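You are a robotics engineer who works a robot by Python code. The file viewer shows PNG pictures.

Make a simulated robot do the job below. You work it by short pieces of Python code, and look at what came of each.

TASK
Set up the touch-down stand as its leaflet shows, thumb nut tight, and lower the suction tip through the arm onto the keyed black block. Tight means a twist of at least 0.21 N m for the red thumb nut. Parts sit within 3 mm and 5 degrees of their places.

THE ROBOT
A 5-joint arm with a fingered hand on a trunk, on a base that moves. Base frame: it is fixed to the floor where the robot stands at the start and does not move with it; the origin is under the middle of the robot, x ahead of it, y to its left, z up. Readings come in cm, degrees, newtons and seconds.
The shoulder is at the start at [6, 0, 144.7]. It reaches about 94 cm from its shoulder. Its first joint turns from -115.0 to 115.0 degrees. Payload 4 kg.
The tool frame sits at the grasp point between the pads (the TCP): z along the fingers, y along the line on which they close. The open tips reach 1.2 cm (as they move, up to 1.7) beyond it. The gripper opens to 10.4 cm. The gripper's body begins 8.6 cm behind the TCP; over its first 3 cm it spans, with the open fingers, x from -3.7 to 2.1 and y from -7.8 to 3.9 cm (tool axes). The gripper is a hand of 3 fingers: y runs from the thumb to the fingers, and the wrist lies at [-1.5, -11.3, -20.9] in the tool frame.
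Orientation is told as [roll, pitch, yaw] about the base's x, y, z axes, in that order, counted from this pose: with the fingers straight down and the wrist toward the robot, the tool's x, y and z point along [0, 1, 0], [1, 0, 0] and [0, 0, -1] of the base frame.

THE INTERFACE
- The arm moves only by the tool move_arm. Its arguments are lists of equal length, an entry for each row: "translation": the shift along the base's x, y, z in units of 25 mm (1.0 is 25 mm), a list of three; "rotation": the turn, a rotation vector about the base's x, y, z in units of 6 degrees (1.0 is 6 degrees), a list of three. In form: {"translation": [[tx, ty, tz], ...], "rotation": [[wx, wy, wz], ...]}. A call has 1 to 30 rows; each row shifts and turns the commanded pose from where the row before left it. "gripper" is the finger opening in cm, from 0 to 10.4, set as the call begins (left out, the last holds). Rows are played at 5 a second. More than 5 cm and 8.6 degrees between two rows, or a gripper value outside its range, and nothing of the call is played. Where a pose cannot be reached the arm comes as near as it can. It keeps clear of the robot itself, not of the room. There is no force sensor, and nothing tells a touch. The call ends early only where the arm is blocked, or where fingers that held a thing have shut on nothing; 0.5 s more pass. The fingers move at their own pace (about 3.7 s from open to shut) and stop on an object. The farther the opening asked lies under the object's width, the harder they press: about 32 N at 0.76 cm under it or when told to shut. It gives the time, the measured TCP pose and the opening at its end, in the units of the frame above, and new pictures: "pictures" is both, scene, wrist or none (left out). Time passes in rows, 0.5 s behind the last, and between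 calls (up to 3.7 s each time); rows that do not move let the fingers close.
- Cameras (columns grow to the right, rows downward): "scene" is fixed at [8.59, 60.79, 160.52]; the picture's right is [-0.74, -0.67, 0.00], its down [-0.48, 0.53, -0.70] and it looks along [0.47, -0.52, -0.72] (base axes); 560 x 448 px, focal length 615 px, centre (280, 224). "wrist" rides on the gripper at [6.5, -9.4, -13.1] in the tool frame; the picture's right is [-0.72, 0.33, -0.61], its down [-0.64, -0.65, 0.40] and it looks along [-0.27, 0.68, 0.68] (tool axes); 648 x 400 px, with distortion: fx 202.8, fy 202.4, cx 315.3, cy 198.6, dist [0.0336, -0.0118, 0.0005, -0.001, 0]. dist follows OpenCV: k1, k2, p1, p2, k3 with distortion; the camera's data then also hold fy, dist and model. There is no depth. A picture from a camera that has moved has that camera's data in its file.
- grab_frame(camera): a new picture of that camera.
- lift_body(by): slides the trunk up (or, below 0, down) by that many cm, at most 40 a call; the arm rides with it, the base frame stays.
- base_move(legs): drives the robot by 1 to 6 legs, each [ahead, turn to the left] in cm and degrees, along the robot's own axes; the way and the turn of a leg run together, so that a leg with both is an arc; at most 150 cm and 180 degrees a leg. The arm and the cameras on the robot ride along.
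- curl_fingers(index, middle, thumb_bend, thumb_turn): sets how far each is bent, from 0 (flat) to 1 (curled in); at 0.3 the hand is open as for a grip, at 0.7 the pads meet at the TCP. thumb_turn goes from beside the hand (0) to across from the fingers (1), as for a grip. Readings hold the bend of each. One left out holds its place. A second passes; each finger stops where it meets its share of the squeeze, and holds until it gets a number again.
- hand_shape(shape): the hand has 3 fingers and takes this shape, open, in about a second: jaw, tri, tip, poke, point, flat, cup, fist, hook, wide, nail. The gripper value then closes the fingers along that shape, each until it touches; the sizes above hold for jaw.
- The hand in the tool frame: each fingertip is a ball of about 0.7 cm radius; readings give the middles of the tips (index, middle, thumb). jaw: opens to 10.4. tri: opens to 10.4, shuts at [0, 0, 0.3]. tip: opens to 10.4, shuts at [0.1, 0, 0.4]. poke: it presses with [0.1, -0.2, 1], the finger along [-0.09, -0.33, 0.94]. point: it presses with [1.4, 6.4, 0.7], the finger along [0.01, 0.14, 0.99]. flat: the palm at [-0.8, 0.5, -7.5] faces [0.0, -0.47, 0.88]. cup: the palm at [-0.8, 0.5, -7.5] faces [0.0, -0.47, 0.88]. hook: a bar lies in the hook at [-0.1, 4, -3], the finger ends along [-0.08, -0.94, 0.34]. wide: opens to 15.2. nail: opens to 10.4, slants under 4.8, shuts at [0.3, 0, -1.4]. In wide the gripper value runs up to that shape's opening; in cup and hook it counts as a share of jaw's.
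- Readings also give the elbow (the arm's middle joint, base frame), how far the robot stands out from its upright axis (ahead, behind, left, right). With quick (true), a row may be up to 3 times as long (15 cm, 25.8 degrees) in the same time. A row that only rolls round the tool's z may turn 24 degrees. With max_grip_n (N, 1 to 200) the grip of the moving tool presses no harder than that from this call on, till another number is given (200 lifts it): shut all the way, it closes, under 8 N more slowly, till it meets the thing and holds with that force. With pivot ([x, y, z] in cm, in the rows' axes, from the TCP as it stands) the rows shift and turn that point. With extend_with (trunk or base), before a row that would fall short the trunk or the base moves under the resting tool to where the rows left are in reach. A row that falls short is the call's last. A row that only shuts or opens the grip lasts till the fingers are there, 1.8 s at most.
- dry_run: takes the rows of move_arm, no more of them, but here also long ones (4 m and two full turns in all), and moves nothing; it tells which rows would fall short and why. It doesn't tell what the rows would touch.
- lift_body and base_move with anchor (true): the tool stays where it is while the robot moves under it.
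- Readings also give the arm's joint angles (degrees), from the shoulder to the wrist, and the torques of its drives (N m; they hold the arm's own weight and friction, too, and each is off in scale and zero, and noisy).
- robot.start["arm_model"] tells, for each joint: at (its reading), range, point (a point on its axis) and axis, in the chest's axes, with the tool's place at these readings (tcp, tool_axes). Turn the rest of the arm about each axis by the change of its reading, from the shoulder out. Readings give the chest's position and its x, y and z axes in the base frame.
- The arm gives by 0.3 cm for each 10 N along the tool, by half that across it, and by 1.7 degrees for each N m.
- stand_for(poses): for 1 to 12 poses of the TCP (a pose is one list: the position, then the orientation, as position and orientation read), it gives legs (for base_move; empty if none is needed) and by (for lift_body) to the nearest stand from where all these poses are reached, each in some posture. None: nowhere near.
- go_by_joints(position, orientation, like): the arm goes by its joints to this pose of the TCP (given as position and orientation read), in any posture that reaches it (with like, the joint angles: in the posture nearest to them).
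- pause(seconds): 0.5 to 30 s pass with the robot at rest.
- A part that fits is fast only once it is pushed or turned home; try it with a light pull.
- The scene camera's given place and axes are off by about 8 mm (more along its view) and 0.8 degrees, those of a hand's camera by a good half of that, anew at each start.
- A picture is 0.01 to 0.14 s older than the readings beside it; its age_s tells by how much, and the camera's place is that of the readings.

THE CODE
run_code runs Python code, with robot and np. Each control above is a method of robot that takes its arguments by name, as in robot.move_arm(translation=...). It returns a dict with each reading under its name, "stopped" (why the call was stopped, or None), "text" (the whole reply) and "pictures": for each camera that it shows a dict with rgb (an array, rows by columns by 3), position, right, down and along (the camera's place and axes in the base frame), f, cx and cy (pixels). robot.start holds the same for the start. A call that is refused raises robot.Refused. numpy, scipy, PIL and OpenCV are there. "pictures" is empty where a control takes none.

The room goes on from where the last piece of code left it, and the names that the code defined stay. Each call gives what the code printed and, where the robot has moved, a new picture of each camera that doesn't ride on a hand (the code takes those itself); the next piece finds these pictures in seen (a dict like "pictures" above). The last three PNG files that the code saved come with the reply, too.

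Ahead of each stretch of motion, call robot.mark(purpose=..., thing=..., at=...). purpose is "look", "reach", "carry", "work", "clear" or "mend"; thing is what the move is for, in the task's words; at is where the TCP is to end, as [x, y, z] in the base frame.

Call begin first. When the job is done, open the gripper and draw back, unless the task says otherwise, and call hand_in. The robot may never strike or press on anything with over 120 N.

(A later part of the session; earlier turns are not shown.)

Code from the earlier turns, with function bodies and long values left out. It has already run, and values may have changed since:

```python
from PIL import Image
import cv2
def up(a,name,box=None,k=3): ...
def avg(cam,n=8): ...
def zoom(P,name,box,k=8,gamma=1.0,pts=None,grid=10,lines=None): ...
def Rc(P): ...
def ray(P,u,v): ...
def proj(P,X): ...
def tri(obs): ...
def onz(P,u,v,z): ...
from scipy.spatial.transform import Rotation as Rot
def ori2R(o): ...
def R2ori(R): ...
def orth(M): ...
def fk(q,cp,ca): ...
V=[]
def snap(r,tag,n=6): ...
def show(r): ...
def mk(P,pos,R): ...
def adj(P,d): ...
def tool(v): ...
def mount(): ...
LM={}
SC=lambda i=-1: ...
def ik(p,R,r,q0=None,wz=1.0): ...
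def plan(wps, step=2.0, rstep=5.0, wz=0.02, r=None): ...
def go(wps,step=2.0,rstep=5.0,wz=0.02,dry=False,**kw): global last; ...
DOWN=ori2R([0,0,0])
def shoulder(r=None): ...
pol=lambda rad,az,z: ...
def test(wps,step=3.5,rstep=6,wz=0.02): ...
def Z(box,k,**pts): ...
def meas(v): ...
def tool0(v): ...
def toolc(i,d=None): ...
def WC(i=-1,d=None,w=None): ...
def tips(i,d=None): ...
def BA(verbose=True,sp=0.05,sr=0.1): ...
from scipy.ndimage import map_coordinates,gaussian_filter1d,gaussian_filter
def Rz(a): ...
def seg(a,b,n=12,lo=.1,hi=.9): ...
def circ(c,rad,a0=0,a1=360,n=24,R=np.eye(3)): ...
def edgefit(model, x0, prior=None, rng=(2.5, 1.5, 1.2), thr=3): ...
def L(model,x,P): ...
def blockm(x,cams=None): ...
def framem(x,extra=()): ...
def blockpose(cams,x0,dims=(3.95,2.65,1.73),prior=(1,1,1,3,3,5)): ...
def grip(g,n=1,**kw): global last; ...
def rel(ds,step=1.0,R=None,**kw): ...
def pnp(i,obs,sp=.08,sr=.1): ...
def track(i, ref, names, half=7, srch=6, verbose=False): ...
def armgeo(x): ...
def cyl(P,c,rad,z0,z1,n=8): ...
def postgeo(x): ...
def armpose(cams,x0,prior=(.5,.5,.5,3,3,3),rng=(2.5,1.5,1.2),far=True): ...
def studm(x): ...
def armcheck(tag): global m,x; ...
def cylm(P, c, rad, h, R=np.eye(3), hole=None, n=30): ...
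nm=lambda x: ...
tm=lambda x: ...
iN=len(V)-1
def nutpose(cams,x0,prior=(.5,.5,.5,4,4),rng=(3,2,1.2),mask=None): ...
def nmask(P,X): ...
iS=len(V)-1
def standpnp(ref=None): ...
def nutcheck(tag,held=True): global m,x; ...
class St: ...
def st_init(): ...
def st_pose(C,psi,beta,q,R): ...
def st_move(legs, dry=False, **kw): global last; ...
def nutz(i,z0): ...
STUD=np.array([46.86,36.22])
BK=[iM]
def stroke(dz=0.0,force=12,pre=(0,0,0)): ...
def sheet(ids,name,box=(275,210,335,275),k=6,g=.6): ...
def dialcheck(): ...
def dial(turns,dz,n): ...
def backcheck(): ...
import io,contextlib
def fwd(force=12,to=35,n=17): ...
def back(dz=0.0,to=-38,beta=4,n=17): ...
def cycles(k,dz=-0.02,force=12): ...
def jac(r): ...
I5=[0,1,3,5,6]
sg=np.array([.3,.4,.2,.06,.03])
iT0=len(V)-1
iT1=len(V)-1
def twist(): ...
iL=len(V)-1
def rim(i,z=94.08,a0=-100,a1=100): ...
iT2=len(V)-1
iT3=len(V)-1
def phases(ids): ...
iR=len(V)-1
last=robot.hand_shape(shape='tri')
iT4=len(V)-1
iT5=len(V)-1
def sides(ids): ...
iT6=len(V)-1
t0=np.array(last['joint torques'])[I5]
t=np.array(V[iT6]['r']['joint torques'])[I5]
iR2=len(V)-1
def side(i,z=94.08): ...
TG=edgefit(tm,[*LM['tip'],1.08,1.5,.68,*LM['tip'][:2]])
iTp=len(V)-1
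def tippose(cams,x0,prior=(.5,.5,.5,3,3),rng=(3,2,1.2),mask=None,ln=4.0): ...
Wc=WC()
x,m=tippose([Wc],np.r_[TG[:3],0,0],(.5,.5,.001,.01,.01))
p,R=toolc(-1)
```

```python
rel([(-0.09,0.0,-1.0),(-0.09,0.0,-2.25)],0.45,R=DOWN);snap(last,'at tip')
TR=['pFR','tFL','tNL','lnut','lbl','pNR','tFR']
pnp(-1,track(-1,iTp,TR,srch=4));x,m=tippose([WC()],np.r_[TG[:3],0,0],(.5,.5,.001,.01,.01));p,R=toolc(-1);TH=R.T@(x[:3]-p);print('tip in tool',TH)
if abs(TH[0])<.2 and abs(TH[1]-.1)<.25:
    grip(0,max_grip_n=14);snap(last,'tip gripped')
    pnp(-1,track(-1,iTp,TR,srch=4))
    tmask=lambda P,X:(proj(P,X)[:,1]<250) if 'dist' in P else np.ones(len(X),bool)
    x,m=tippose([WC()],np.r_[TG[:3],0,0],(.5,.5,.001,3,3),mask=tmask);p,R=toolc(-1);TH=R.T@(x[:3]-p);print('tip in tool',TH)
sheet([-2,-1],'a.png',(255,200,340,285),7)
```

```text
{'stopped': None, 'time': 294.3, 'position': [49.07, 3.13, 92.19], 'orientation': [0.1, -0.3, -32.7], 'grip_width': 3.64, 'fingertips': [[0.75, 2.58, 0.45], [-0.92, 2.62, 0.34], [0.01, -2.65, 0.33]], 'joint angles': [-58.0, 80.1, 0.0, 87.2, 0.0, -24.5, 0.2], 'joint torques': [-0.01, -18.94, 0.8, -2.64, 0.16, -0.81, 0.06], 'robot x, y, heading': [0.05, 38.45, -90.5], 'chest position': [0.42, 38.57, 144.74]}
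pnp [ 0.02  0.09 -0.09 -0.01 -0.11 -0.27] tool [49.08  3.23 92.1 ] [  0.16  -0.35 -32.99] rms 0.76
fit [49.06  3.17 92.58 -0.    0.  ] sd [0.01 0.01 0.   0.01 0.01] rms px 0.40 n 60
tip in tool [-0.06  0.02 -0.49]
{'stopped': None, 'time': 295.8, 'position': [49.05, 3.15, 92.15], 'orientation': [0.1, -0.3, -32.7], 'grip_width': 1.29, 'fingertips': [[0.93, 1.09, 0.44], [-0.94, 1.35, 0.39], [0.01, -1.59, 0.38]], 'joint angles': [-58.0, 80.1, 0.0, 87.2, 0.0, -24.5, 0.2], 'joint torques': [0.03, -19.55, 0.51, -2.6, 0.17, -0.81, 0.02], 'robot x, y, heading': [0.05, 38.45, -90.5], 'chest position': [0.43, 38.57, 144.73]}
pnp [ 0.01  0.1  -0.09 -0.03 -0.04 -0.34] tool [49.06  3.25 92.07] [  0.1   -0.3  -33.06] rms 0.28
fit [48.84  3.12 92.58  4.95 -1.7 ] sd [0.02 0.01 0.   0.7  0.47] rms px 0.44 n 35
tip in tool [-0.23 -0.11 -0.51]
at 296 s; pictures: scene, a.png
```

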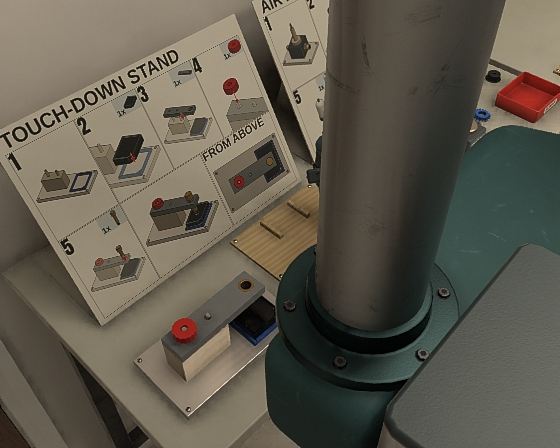

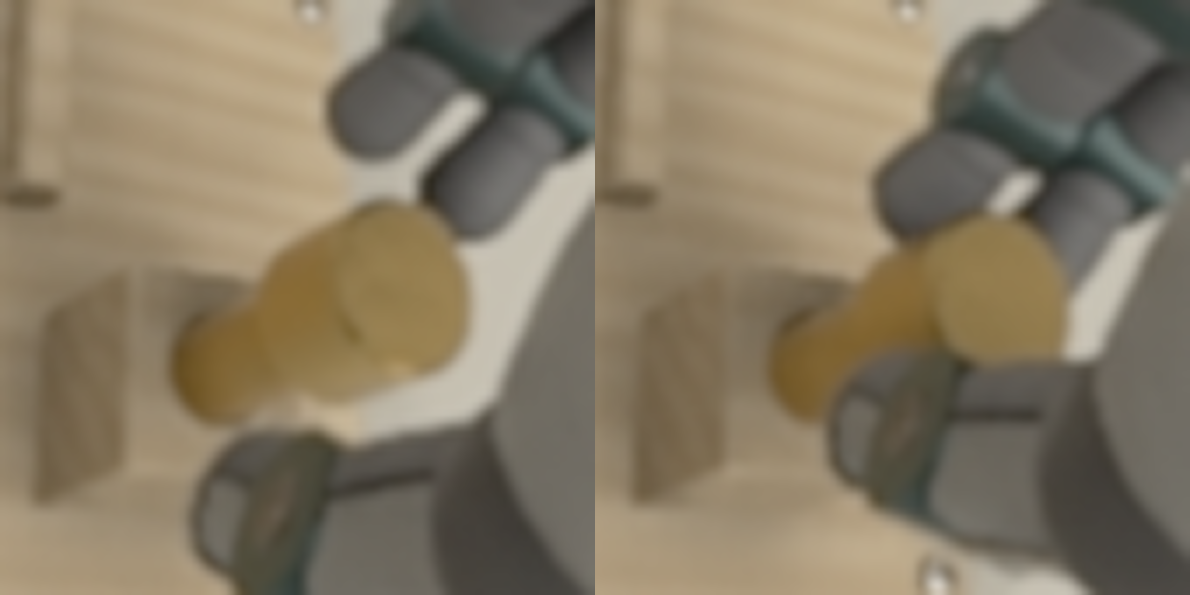

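```python
robot.mark(purpose='carry',thing='suction tip',at=[46.2,25.4,94.2])
rel([(0,0,3.0)],0.5);rel([(0,0,1.5),(-0.2,1.5,4)],1.0,R=DOWN);snap(last,'tip lifted',10)
pnp(-1,track(-1,iTp,TR,srch=4));p,R=toolc(-1);Wc=WC()
zoom(Wc,'a.png',(245,200,345,300),10,0.7,lines=[proj(Wc,circ(p+R@TH-[0,0,h],r_)[0]) for h,r_ in [(0,1.08),(1.5,1.08),(6,.66),(7,.55)]])
```

```text
{'stopped': None, 'time': 297.5, 'position': [48.93, 3.12, 95.15], 'orientation': [0.1, -0.4, -32.8], 'grip_width': 1.2, 'fingertips': [[0.82, 0.99, 0.47], [-0.98, 1.24, 0.43], [0.01, -1.59, 0.38]], 'joint angles': [-57.8, 75.2, 0.0, 91.8, 0.0, -24.3, 0.1], 'joint torques': [0.06, -19.18, 0.65, -2.38, 0.12, -0.8, -0.01], 'robot x, y, heading': [0.05, 38.45, -90.5], 'chest position': [0.41, 38.56, 144.74]}
{'stopped': None, 'time': 299.0, 'position': [48.7, 4.61, 99.1], 'orientation': [-0.2, 0.2, -31.1], 'grip_width': 1.24, 'fingertips': [[0.81, 1.05, 0.4], [-0.98, 1.24, 0.43], [0.01, -1.59, 0.38]], 'joint angles': [-59.1, 68.4, 0.0, 98.3, 0.0, -23.4, -0.3], 'joint torques': [0.06, -18.96, 0.58, -2.76, 0.15, -0.71, 0.06], 'robot x, y, heading': [0.05, 38.45, -90.5], 'chest position': [0.42, 38.56, 144.74]}
pnp [ 0.02  0.04 -0.04  0.04  0.   -0.2 ] tool [48.81  4.67 99.03] [ -0.19   0.27 -31.36] rms 0.12
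at 299 s; pictures: scene, a.png
```

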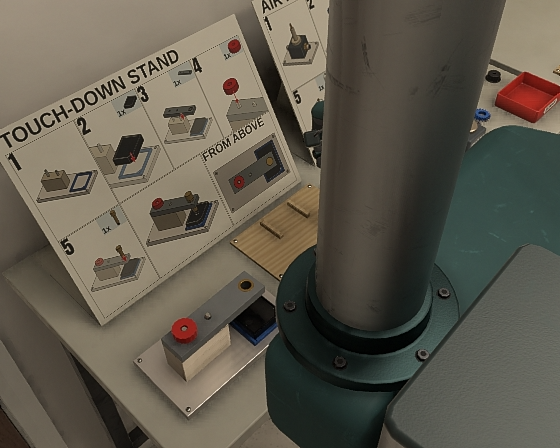

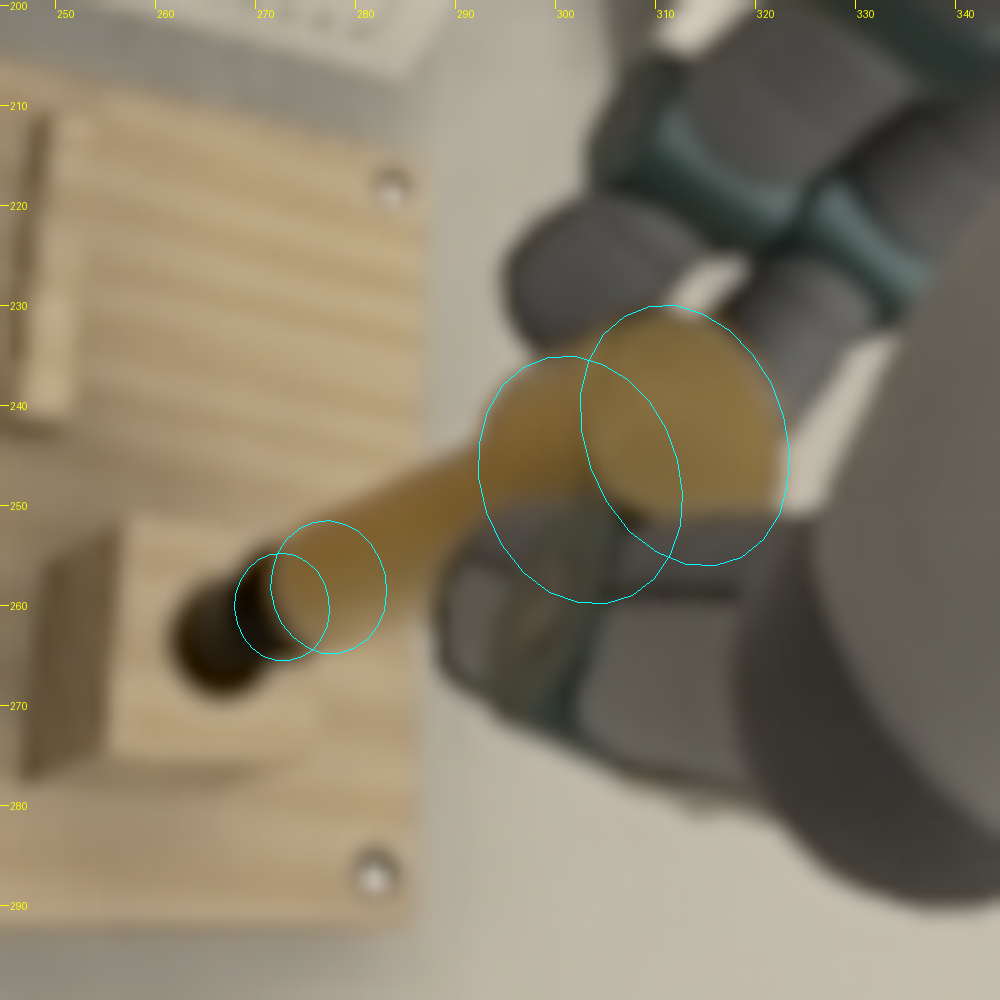

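```python
iH=len(V)-1
cams=[SC(iH),WC(iL),WC(iR2),WC(iT4),WC(BK[-1])]
hm=lambda x:[(P,*circ(x[:3],r_)) for P in cams for r_ in x[3:5]]
for P in cams: print(proj(P,LM['H3']))
HG=edgefit(hm,[*LM['H3'],.7,1.05],rng=(2,1.2,1))
for P in cams: edgefit(lambda x:[(P,*circ([*x,HG[2]],HG[3]))],HG[:2],rng=(1.5,1.2,1))
go([([48.3,9,100.4],DOWN,2.3),([46.8,21.5,100.4],DOWN,2.5),([HG[0]+.25,HG[1]-.6,100.1],DOWN,1.2),([HG[0]+.15,HG[1]+.15,99.9],DOWN,.4)]);snap(last,'tip over bushing',10)
pnp(-1,track(-1,7,['pNL','pFL','cNL','lfn'],srch=4)|track(-1,17,['pNR','cNR','tNL','tNR'],srch=4));p,R=toolc(-1);Wc,Sc=WC(),SC()
ln=lambda P:[proj(P,circ(p+R@TH-[0,0,h],r_)[0]) for h,r_ in [(0,1.08),(6,.66),(7,.55)]]+[proj(P,circ(HG[:3],HG[3])[0])]
zoom(Wc,'a.png',(245,215,335,295),11,0.6,lines=ln(Wc));zoom(Sc,'b.png',(215,235,285,305),12,0.6,lines=ln(Sc))
```

```text
[[246.76 286.66]]
[[395.98 284.5 ]]
[[398.63 279.37]]
[[348.68 344.35]]
[[267.63 380.63]]
fit [46.16 25.46 92.63  0.77  0.96] sd [0.01 0.02 0.01 0.01 0.01] rms px 0.33 n 121
fit [46.42 25.41] sd [0.02 0.02] rms px 0.34 n 24
fit [46.12 25.48] sd [0.02 0.02] rms px 0.40 n 13
fit [46.32 25.31] sd [0.02 0.03] rms px 0.30 n 12
fit [46.2  25.43] sd [0.02 0.02] rms px 0.31 n 15
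fit [46.25 25.28] sd [0.03 0.03] rms px 0.40 n 16
{'stopped': None, 'time': 302.1, 'position': [46.41, 25.73, 99.95], 'orientation': [0.2, 0.1, -10.6], 'grip_width': 1.24, 'fingertips': [[0.81, 1.05, 0.4], [-0.98, 1.24, 0.43], [0.01, -1.59, 0.38]], 'joint angles': [-80.1, 63.6, 0.0, 117.3, 0.0, -37.8, 0.3], 'joint torques': [-0.17, -16.75, 0.6, -1.34, 0.15, -0.93, 0.01], 'robot x, y, heading': [0.05, 38.45, -90.5], 'chest position': [0.42, 38.56, 144.74]}
pnp [-0.06 -0.1   0.02  0.03 -0.01 -0.06] tool [46.36 25.58 99.97] [  0.19   0.07 -10.68] rms 0.22
at 302 s; pictures: scene, a.png, b.png
```

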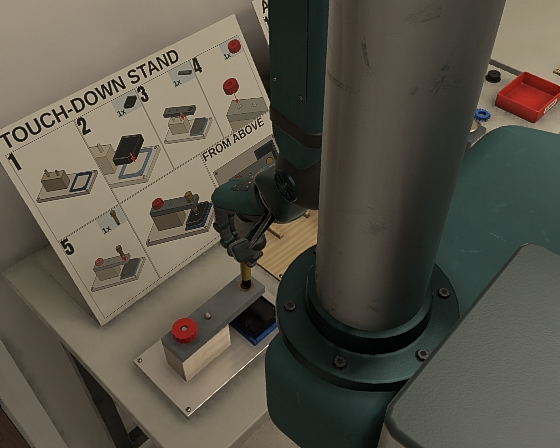

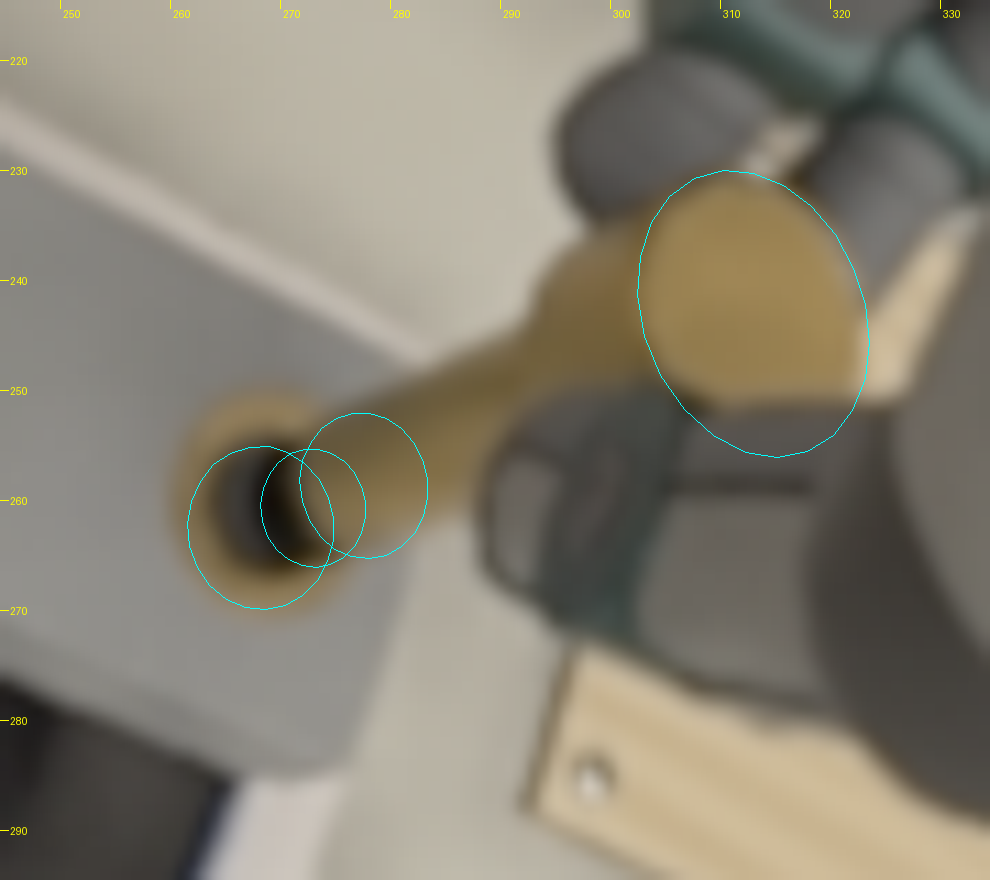

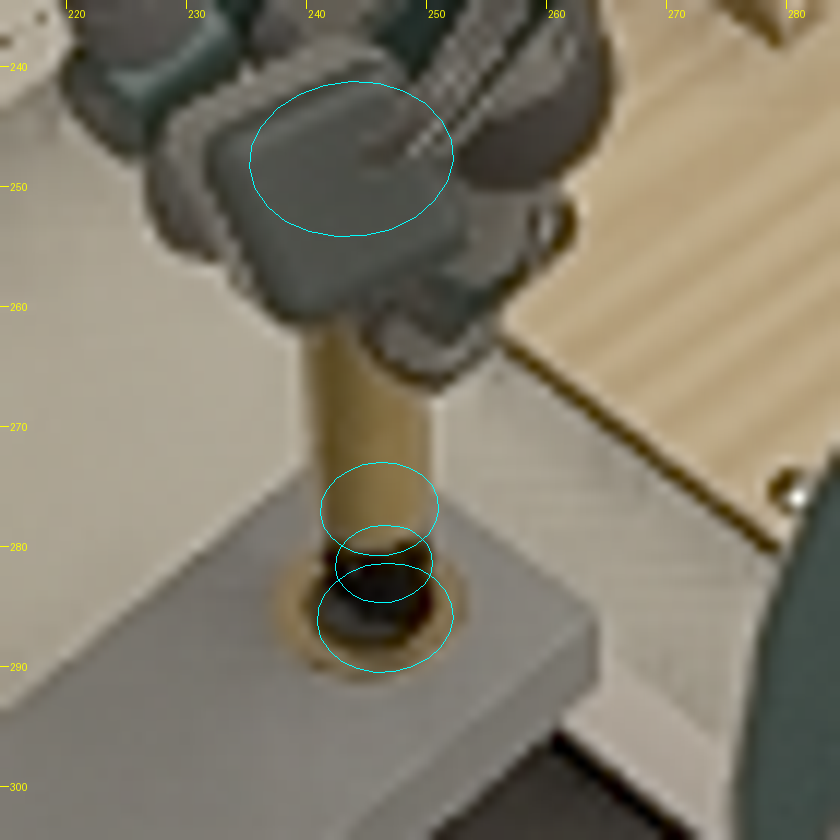

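```python
iB=len(V)-1;Sh=SC(iH)
for z in (92.5,92.6):
    edgefit(lambda x:[(Sh,*circ([*x[:2],z],r_)) for r_ in x[2:]],[46.45,25.38,.68,1.1],rng=(1.2,1,1))
    edgefit(lambda x:[(Wc,*circ([*x[:2],z],x[2],-10,250))],[46.45,25.38,1.1],rng=(2,1.2,1),thr=1.5)
    print(onz(Wc,268.6,260.2,z),onz(Sc,245.2,285,z))
HZ=92.53
hm=lambda x:[(Sh,*circ([*x[:2],HZ],r_)) for r_ in x[2:]]+[(Wc,*circ([*x[:2],HZ],x[3],-10,250))]
HB=edgefit(hm,[46.45,25.38,.68,1.1],rng=(1.5,1,1),thr=1.5)
def tipm(x,Wc,Sc):
    R=Rot.from_euler('xy',x[3:5],degrees=True).as_matrix();o=[(Wc,*circ(x[:3],1.06,-100,100,R=R))]
    for P in (Wc,Sc):
        d=R.T@(P['position']-x[:3]);a=np.arctan2(d[1],d[0])
        for s in (1,-1):
            b=a+s*np.arccos(x[5]/np.hypot(*d[:2]));e=x[5]*np.array([np.cos(b),np.sin(b),0]);o.append((P,*seg(x[:3]+R@(e-[0,0,4.6 if s>0 else 3.4]),x[:3]+R@(e-[0,0,5.7]),12,0,1)))
        o.append((P,*circ(x[:3]-R[:,2]*x[6],x[5],np.degrees(a)-50,np.degrees(a)+50,10,R=R)))
    return o
m=lambda x:tipm(x,Wc,Sc);x=edgefit(m,np.r_[p+R@TH,0,0,.66,6.0],[.3,.3,.02,3,3,.03,.01],rng=(2,1.2,1),thr=1.5)
E=x[:3]-7*Rot.from_euler('xy',x[3:5],degrees=True).as_matrix()[:,2];print('end',E,'offset',HB[:2]-E[:2])
zoom(Wc,'a.png',(245,215,335,295),11,0.6,lines=L(m,x,Wc)+L(hm,HB,Wc));zoom(Sc,'b.png',(215,235,285,305),12,0.6,lines=L(m,x,Sc)+L(hm,HB,Sh))
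zoom(WC(8),'c.png',(345,42,385,82),20,0.7)
```

```text
fit [46.49 25.36  0.73  1.11] sd [0.01 0.01 0.01 0.01] rms px 0.22 n 44
fit [46.48 25.39  1.08] sd [0.01 0.02 0.01] rms px 0.34 n 22
[46.43 25.47 92.5 ] [46.49 25.4  92.5 ]
fit [46.43 25.41  0.72  1.11] sd [0.01 0.01 0.01 0.01] rms px 0.22 n 44
fit [46.45 25.42  1.08] sd [0.01 0.02 0.01] rms px 0.35 n 22
[46.39 25.51 92.6 ] [46.43 25.45 92.6 ]
fit [46.47 25.38  0.73  1.1 ] sd [0.01 0.01 0.01 0.01] rms px 0.25 n 65
fit [ 46.17  25.31 100.48   0.9   -1.19   0.66   6.  ] sd [0.02 0.02 0.02 0.17 0.23 0.01 0.01] rms px 0.32 n 89
end [46.32 25.42 93.49] offset [ 0.15 -0.04]
at 302 s; pictures: a.png, b.png, c.png
```

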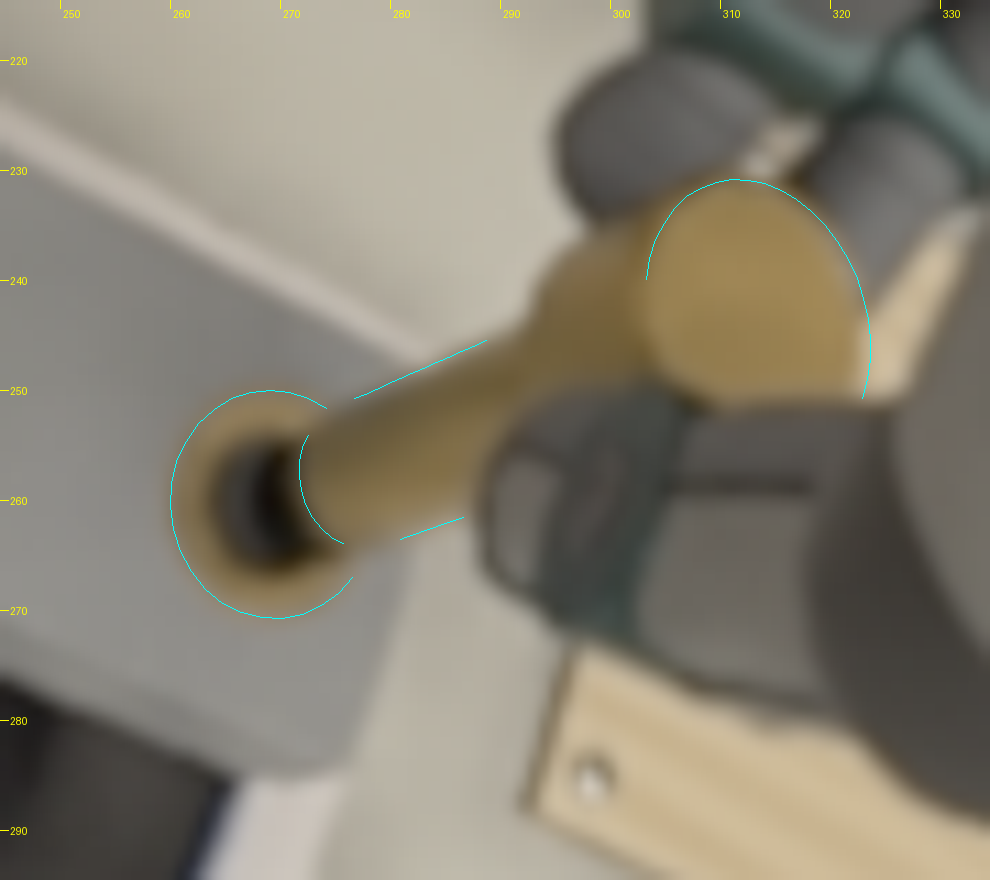

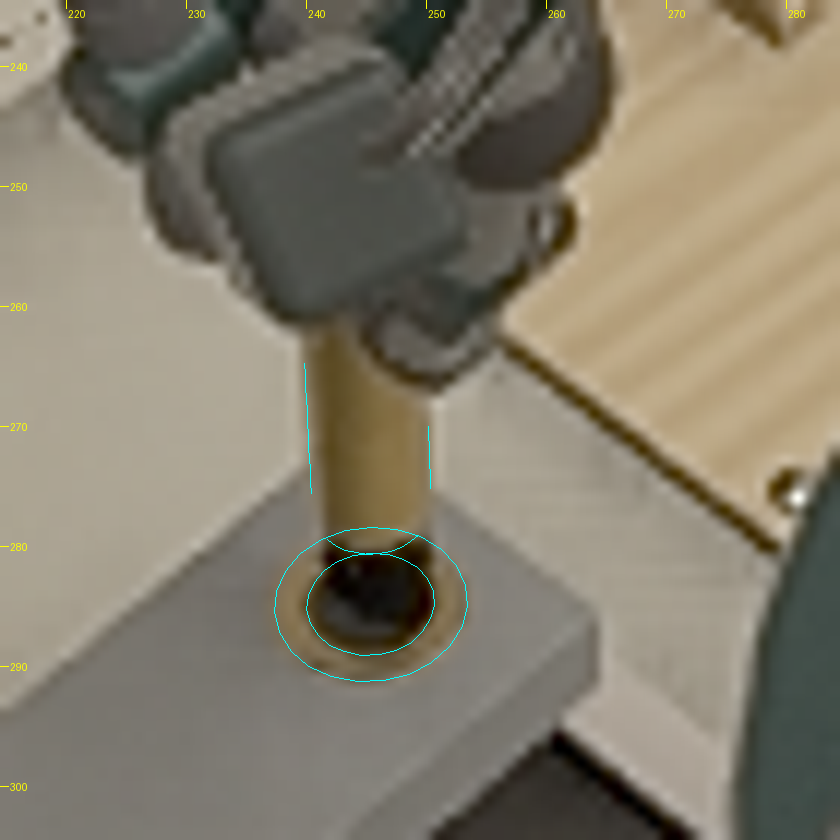

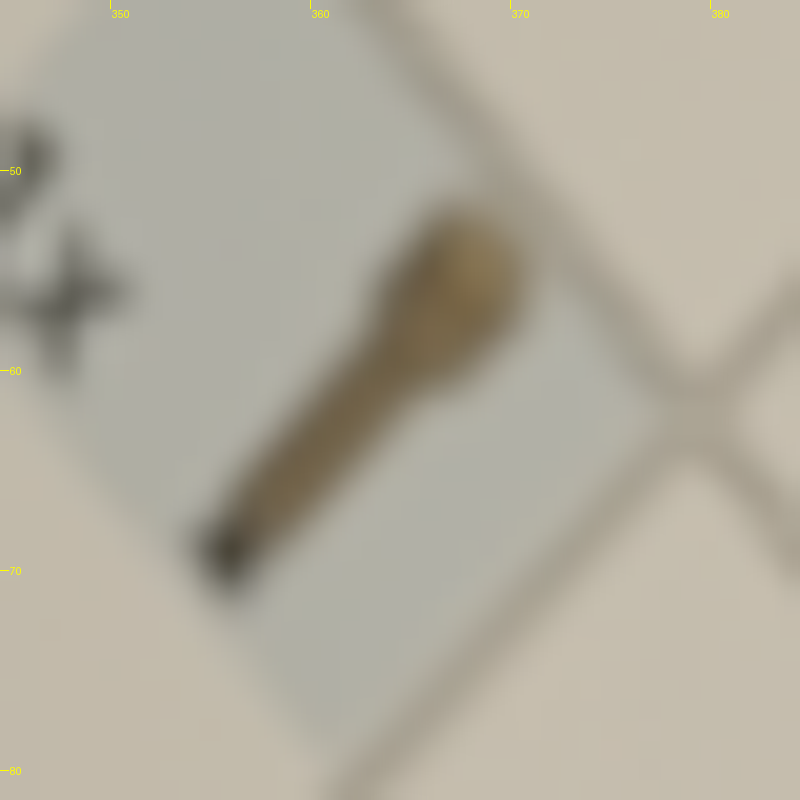

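```python
p,R=toolc(iB);TH=R.T@(x[:3]-p);xt=x.copy()
def tipcheck(tag):
    snap(last,tag);pnp(-1,track(-1,iB,['pNL','pFL','cNL','lfn','pNR','cNR','tNL','tNR','frNL'],srch=4));p,R=toolc(-1);Wc,Sc=WC(),SC();ax=Rot.from_euler('xy',xt[3:5],degrees=True).as_matrix()[:,2];print('top',p+R@TH)
    ln=lambda P:[proj(P,circ(p+R@TH-h*ax,r_)[0]) for h,r_ in [(0,1.06),(6,.66)]]
    zoom(Wc,'a.png',(245,215,335,295),11,0.6,lines=ln(Wc));zoom(Sc,'b.png',(215,245,295,335),10,0.6,lines=ln(Sc))
rel([(0.17,-0.02,-0.3),(0.18,-0.02,-1.7)],0.2);tipcheck('tip entering')
```

```text
{'stopped': None, 'time': 304.6, 'position': [46.51, 25.54, 98.19], 'orientation': [0.1, 0.2, -10.6], 'grip_width': 1.24, 'fingertips': [[0.81, 1.05, 0.4], [-0.98, 1.24, 0.43], [0.01, -1.59, 0.38]], 'joint angles': [-80.1, 66.6, 0.0, 114.9, 0.0, -38.4, 0.2], 'joint torques': [-0.15, -17.5, 1.01, -1.51, 0.11, -0.82, 0.04], 'robot x, y, heading': [0.05, 38.45, -90.5], 'chest position': [0.43, 38.57, 144.73]}
pnp [-0.01 -0.01  0.05  0.07  0.02 -0.06] tool [46.51 25.55 98.28] [  0.16   0.18 -10.69] rms 0.10
top [46.32 25.28 98.79]
at 305 s; pictures: scene, a.png, b.png
```

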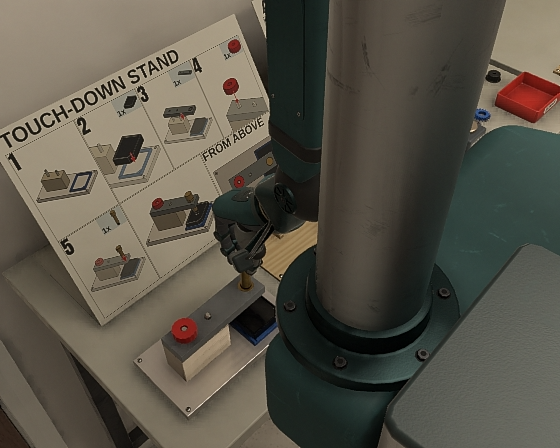

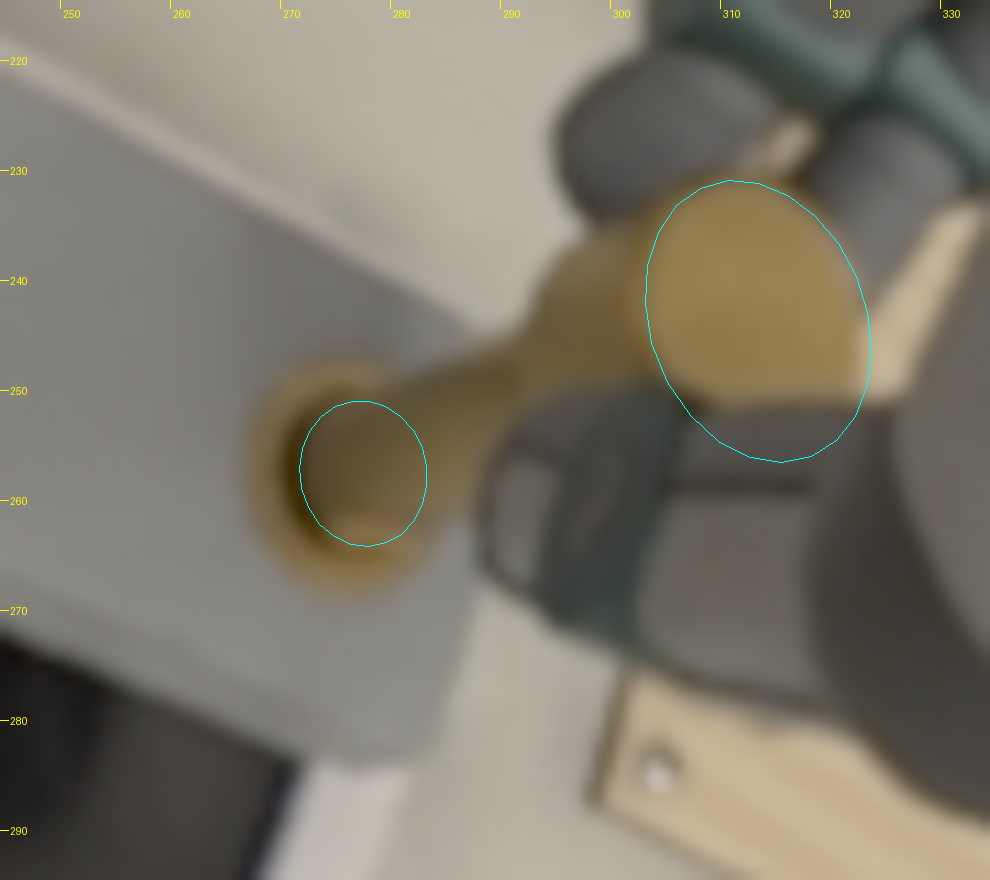

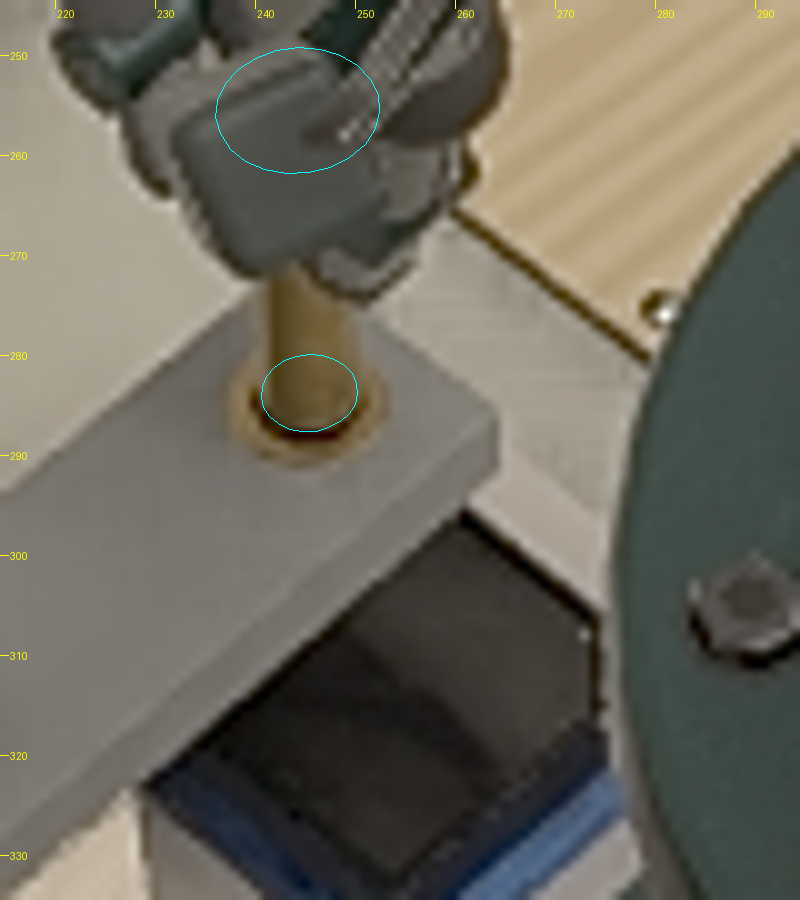

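```python
rel([(0.02,0.05,-0.4),(0.07,0.09,-2.0)],0.3)
if last['joint torques'][5]<-0.3:
    rel([(0.04,0.02,-1.6),(0.05,0.03,-1.9),(0.05,0.03,-2.05),(0.05,0.03,-2.18)],0.35)
tipcheck('tip down')
```

```text
{'stopped': None, 'time': 306.7, 'position': [46.41, 25.6, 96.33], 'orientation': [0.2, 0.1, -10.6], 'grip_width': 1.24, 'fingertips': [[0.81, 0.98, 0.39], [-0.98, 1.24, 0.43], [0.01, -1.59, 0.38]], 'joint angles': [-80.3, 69.9, 0.0, 112.5, 0.0, -39.3, 0.4], 'joint torques': [-0.09, -17.04, 0.63, -1.43, 0.19, -0.66, 0.02], 'robot x, y, heading': [0.05, 38.45, -90.5], 'chest position': [0.43, 38.56, 144.74]}
{'stopped': None, 'time': 308.7, 'position': [46.75, 25.64, 94.32], 'orientation': [0.2, 0.1, -10.6], 'grip_width': 1.25, 'fingertips': [[0.81, 0.98, 0.39], [-0.98, 1.24, 0.43], [0.01, -1.59, 0.38]], 'joint angles': [-80.3, 73.5, 0.0, 109.2, 0.0, -39.7, 0.4], 'joint torques': [0.18, -15.67, 0.61, -0.76, 0.13, -0.28, 0.0], 'robot x, y, heading': [0.05, 38.45, -90.5], 'chest position': [0.4, 38.57, 144.74]}
pnp [-0.05  0.03 -0.04  0.06  0.04 -0.01] tool [46.74 25.69 94.22] [  0.24   0.1  -10.59] rms 0.13
top [46.55 25.42 94.73]
at 309 s; pictures: scene, a.png, b.png
```

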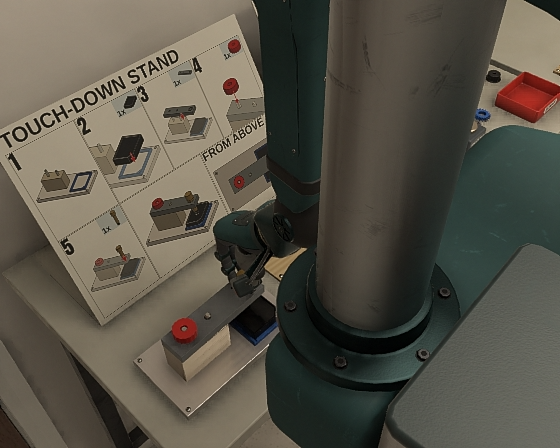

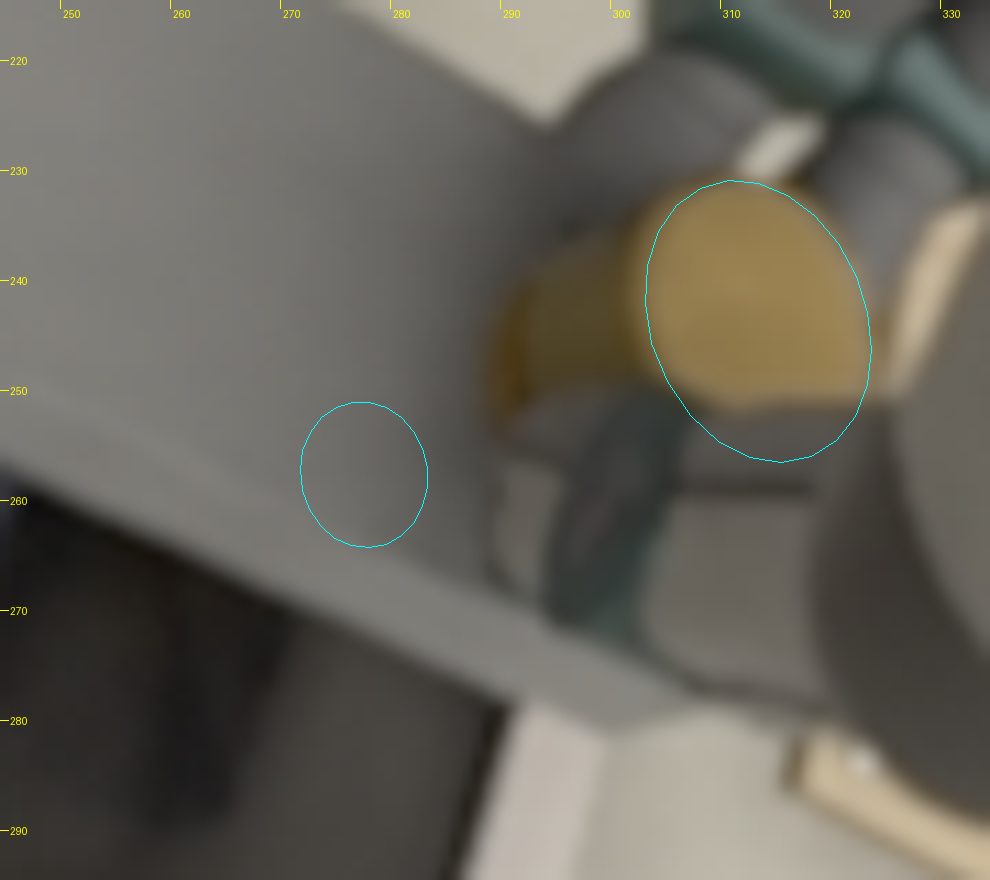

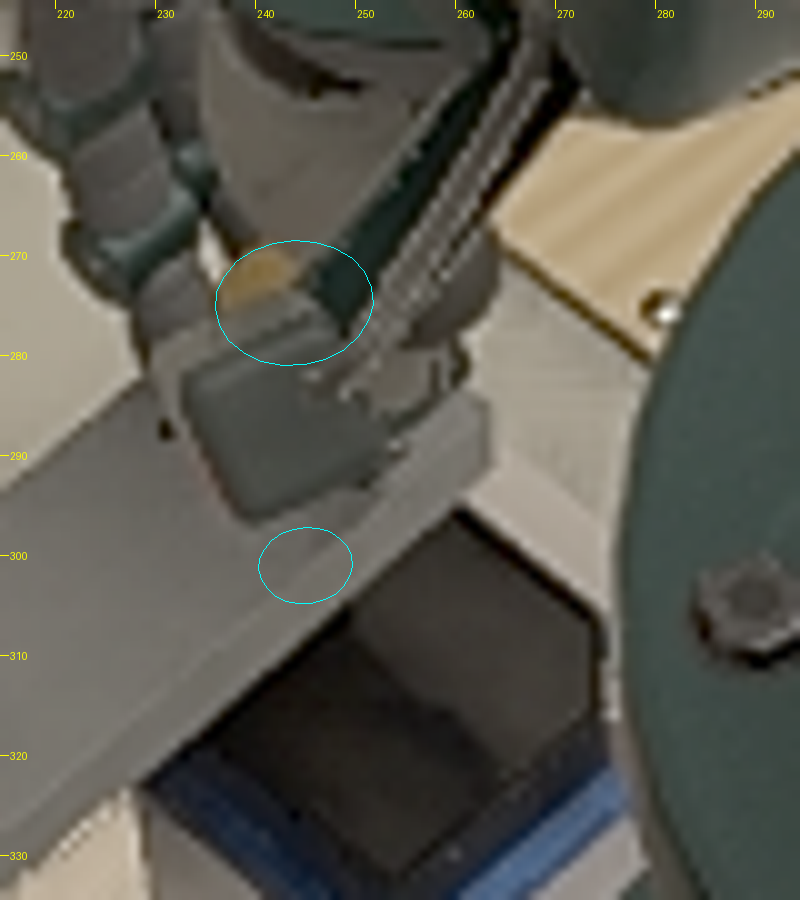

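```python
robot.mark(purpose='clear',thing='suction tip',at=[38,15,100])
grip(4.0)
wps=[([46.7,25.6,97],DOWN,1.0),([44.5,23,99],DOWN,2),([38,15,100],DOWN,2.5)]
if test(wps,2): go(wps,2.0,gripper=8)
snap(last,'final',10);pnp(-1,track(-1,iB,['pNL','pFL','cNL','lfn','pNR','cNR','tNL','tNR'],srch=4));Wc,Sc=WC(),SC()
zoom(Wc,'a.png',(60,30,330,250),4.5,0.6);zoom(Sc,'b.png',(125,255,305,425),6,0.6)
c=proj(Wc,[*HB[:2],91])[0].astype(int)
zoom(Wc,'c.png',(c[0]-55,c[1]-55,c[0]+55,c[1]+55),9,0.45,lines=[proj(Wc,circ([*HB[:2],z],r_)[0]) for z,r_ in [(94.7,1.06),(87.7,.6)]])
```

```text
{'stopped': None, 'time': 309.8, 'position': [46.72, 25.73, 94.05], 'orientation': [0.2, 0.2, -10.6], 'grip_width': 3.88, 'fingertips': [[0.89, 2.66, 0.44], [-0.89, 2.76, 0.37], [-0.05, -2.78, 0.34]], 'joint angles': [-80.3, 73.7, 0.0, 109.1, 0.0, -39.7, 0.4], 'joint torques': [-0.3, -17.24, 0.66, -1.13, 0.16, -0.82, 0.01], 'robot x, y, heading': [0.05, 38.45, -90.5], 'chest position': [0.42, 38.57, 144.73]}
10 [-63.46  63.5    0.   125.5    0.   -46.    -0.02] every row is in reach
{'stopped': None, 'time': 312.4, 'position': [37.86, 15.17, 100.1], 'orientation': [-0.1, -0.4, -26.9], 'grip_width': 7.95, 'fingertips': [[0.88, 4.65, 0.43], [-0.85, 4.7, 0.42], [0.08, -4.81, 0.3]], 'joint angles': [-63.6, 63.5, 0.0, 125.8, 0.0, -46.8, -0.1], 'joint torques': [0.44, -15.28, 0.6, -0.54, 0.14, -0.69, 0.01], 'robot x, y, heading': [0.05, 38.45, -90.5], 'chest position': [0.44, 38.6, 144.74]}
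pnp [-0.06  0.04 -0.01 -0.02  0.05 -0.01] tool [ 37.85  15.18 100.05] [ -0.15  -0.38 -26.9 ] rms 0.47
at 312 s; pictures: scene, a.png, b.png, c.png
```

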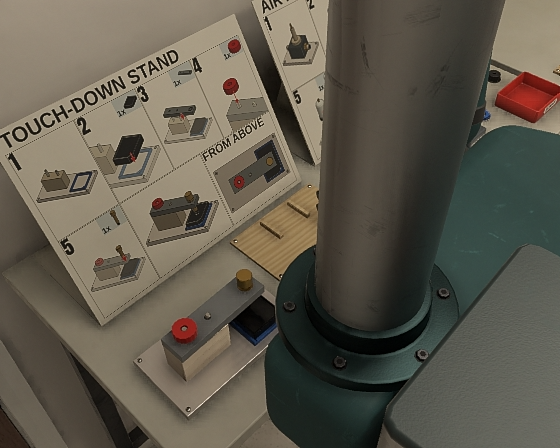

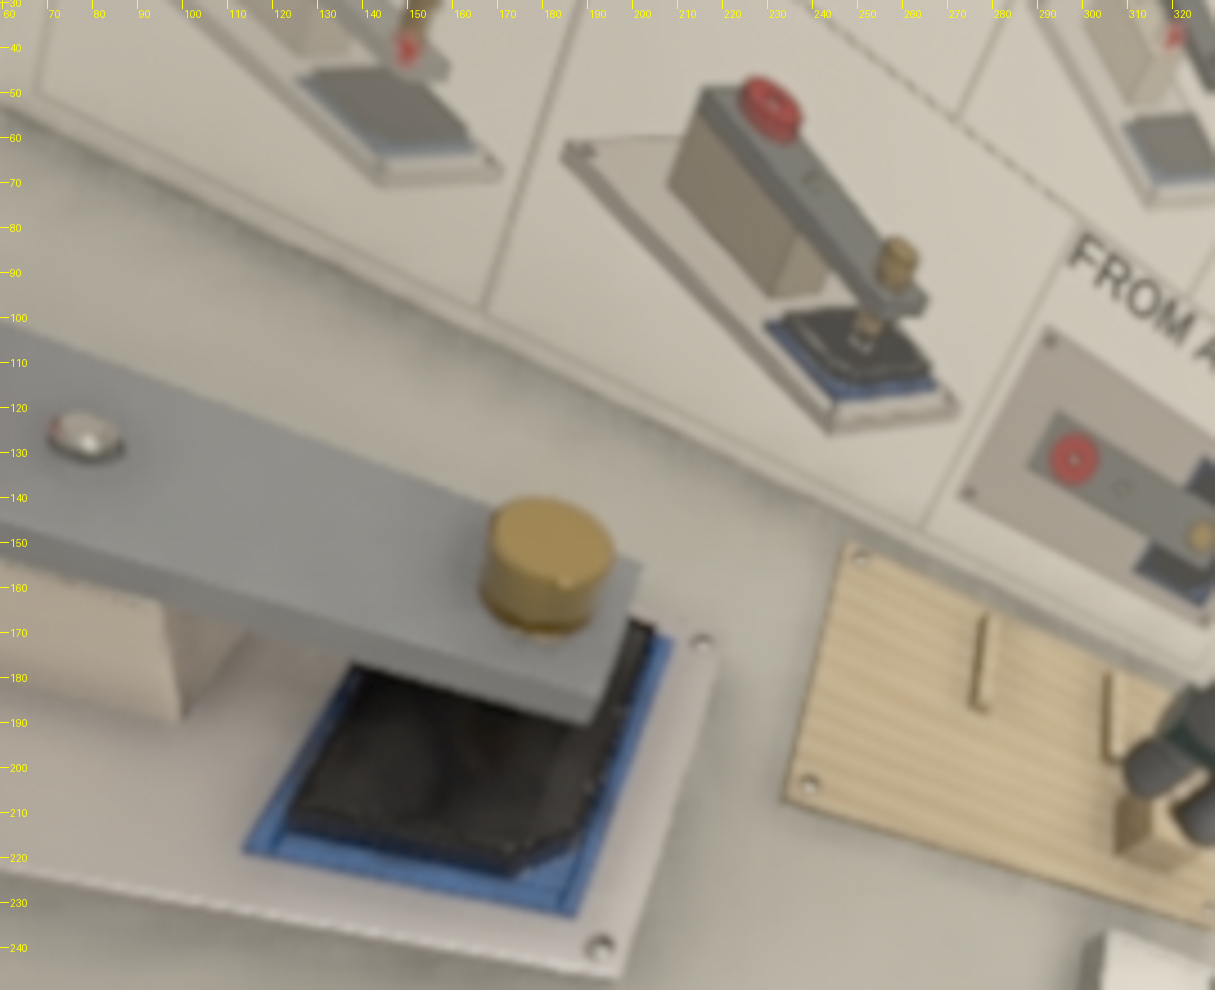

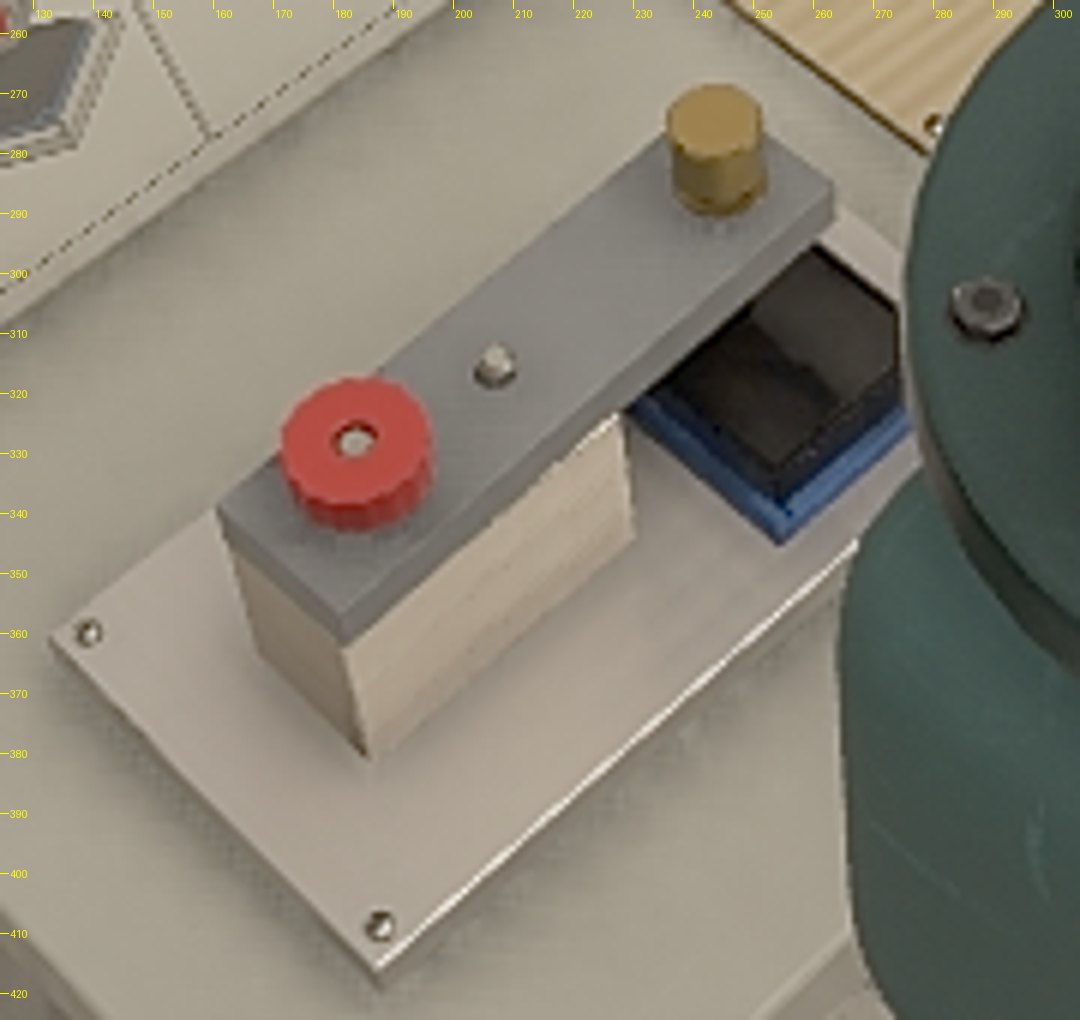

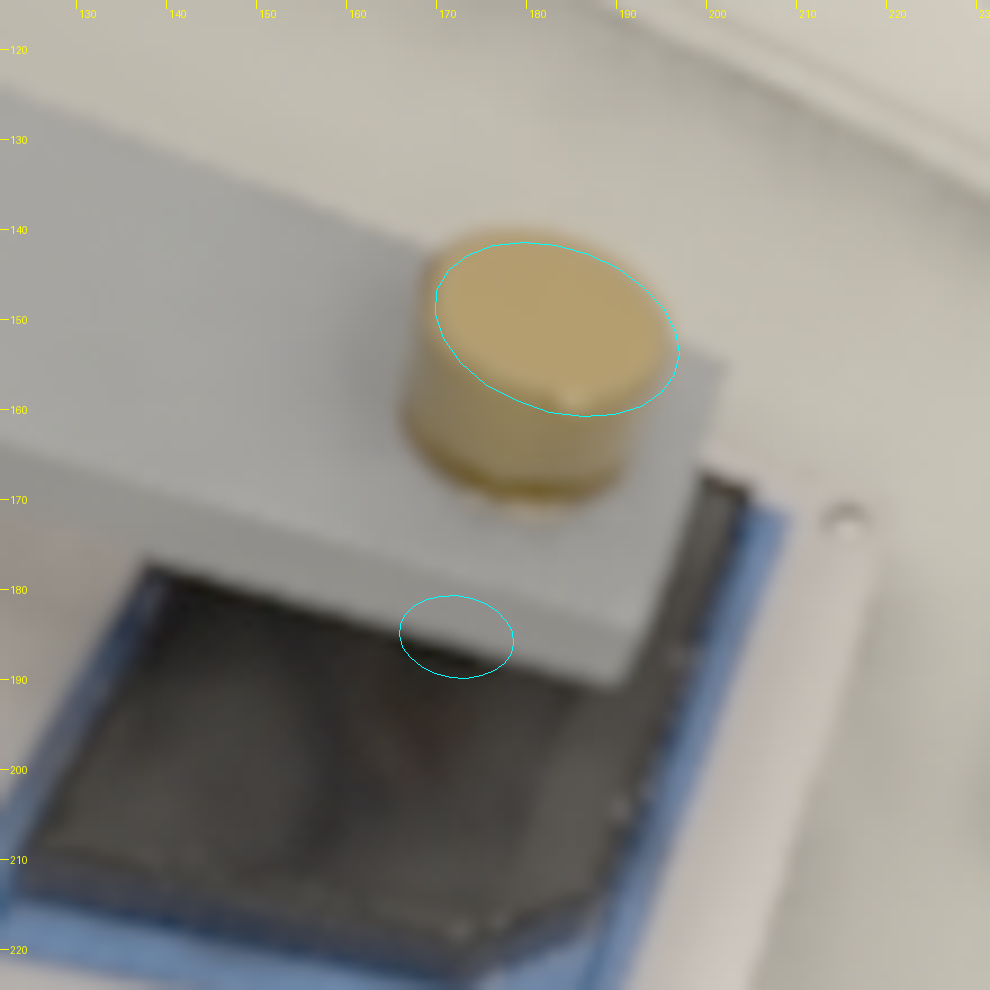

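```python
iF=len(V)-1
o=Z((60,30),4.5,pFR=(703,641),pNR=(599,949),tNL=(810,785),tFL=(862,557),lnut=(1074,459),lbl=(968,492),lfn=(772,103));pnp(iF,o);Wc,Sc=WC(),SC()
PC=np.mean([LM[n] for n in ['pNL','pNR','pFL','pFR']],0);d=LM['pNL']-LM['pNR']+LM['pFL']-LM['pFR'];PY=-np.degrees(np.arctan2(d[0],d[1]));print(PC,PY,'stud',PC+Rz(PY)@[0,5,0],'tip place',PC+Rz(PY)@[0,-5.8,0])
def armfull(x,cams):
    F=lambda u,v,zz:x[:3]+Rz(x[3])@[u,v,zz];o=[]
    for P in cams:
        a=-4 if 'dist' in P else 2.5
        o+=[(P,*seg(F(2,-2.5 if a>0 else a,0),F(2,-9,0))),(P,*seg(F(-2,a,0),F(-2,-12.5,0),24)),(P,*seg(F(-2,a,-1.3),F(-2,-12.5,-1.3),24)),(P,*seg(F(-2,-12.5,0),F(0.3,-12.5,0),8))]
        if a>0:o+=[(P,*seg(F(-2,2.5,0),F(2,2.5,0),8))]
    return o
AF=edgefit(lambda x:armfull(x,[Sc,Wc]),[*STUD,92.45,-2.4],rng=(2,1.2,1),thr=2)
for i in (22,iN,iL,iH,iF): print(i,end=' ');edgefit(lambda x:armfull(x,[SC(i)]),[*STUD,AF[2],-3],[1,1,.001,5],rng=(2.5,1.2,1),thr=2)
TF=edgefit(lambda x:cylm(Wc,x,1.08,1.5)[:1]+cylm(Sc,x,1.08,1.5)[:1],[46.5,25.4,94.7])
NF=edgefit(lambda x:cylm(Sc,x,1.54,1.15,hole=.43),[*STUD,94.08],[.02,.02,.5])
```

```text
pnp [-0.    0.02 -0.1   0.01  0.04 -0.07] tool [37.9  15.16 99.97] [ -0.11  -0.38 -26.96] rms 0.29
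[46.57 31.23 86.21] -3.2351828799560387 stud [46.85 36.22 86.21] tip place [46.24 25.43 86.21]
fit [46.82 36.18 92.5  -1.51] sd [0.03 0.01 0.04 0.09] rms px 0.25 n 143
22 fit [46.85 36.23 92.5  -3.82] sd [0.01 0.01 0.   0.12] rms px 0.19 n 73
23 fit [46.85 36.23 92.5  -3.77] sd [0.01 0.01 0.   0.12] rms px 0.16 n 76
76 fit [46.8  36.25 92.5  -1.85] sd [0.01 0.02 0.   0.13] rms px 0.30 n 67
87 fit [46.79 36.17 92.5  -1.8 ] sd [0.01 0.01 0.   0.12] rms px 0.23 n 75
91 fit [46.8  36.2  92.5  -1.49] sd [0.01 0.01 0.   0.12] rms px 0.22 n 76
fit [46.58 25.43 94.74] sd [0.03 0.01 0.03] rms px 0.44 n 58
fit [46.86 36.21 94.14] sd [0.02 0.01 0.03] rms px 0.34 n 55
at 312 s; pictures: none, as the robot has not moved
```

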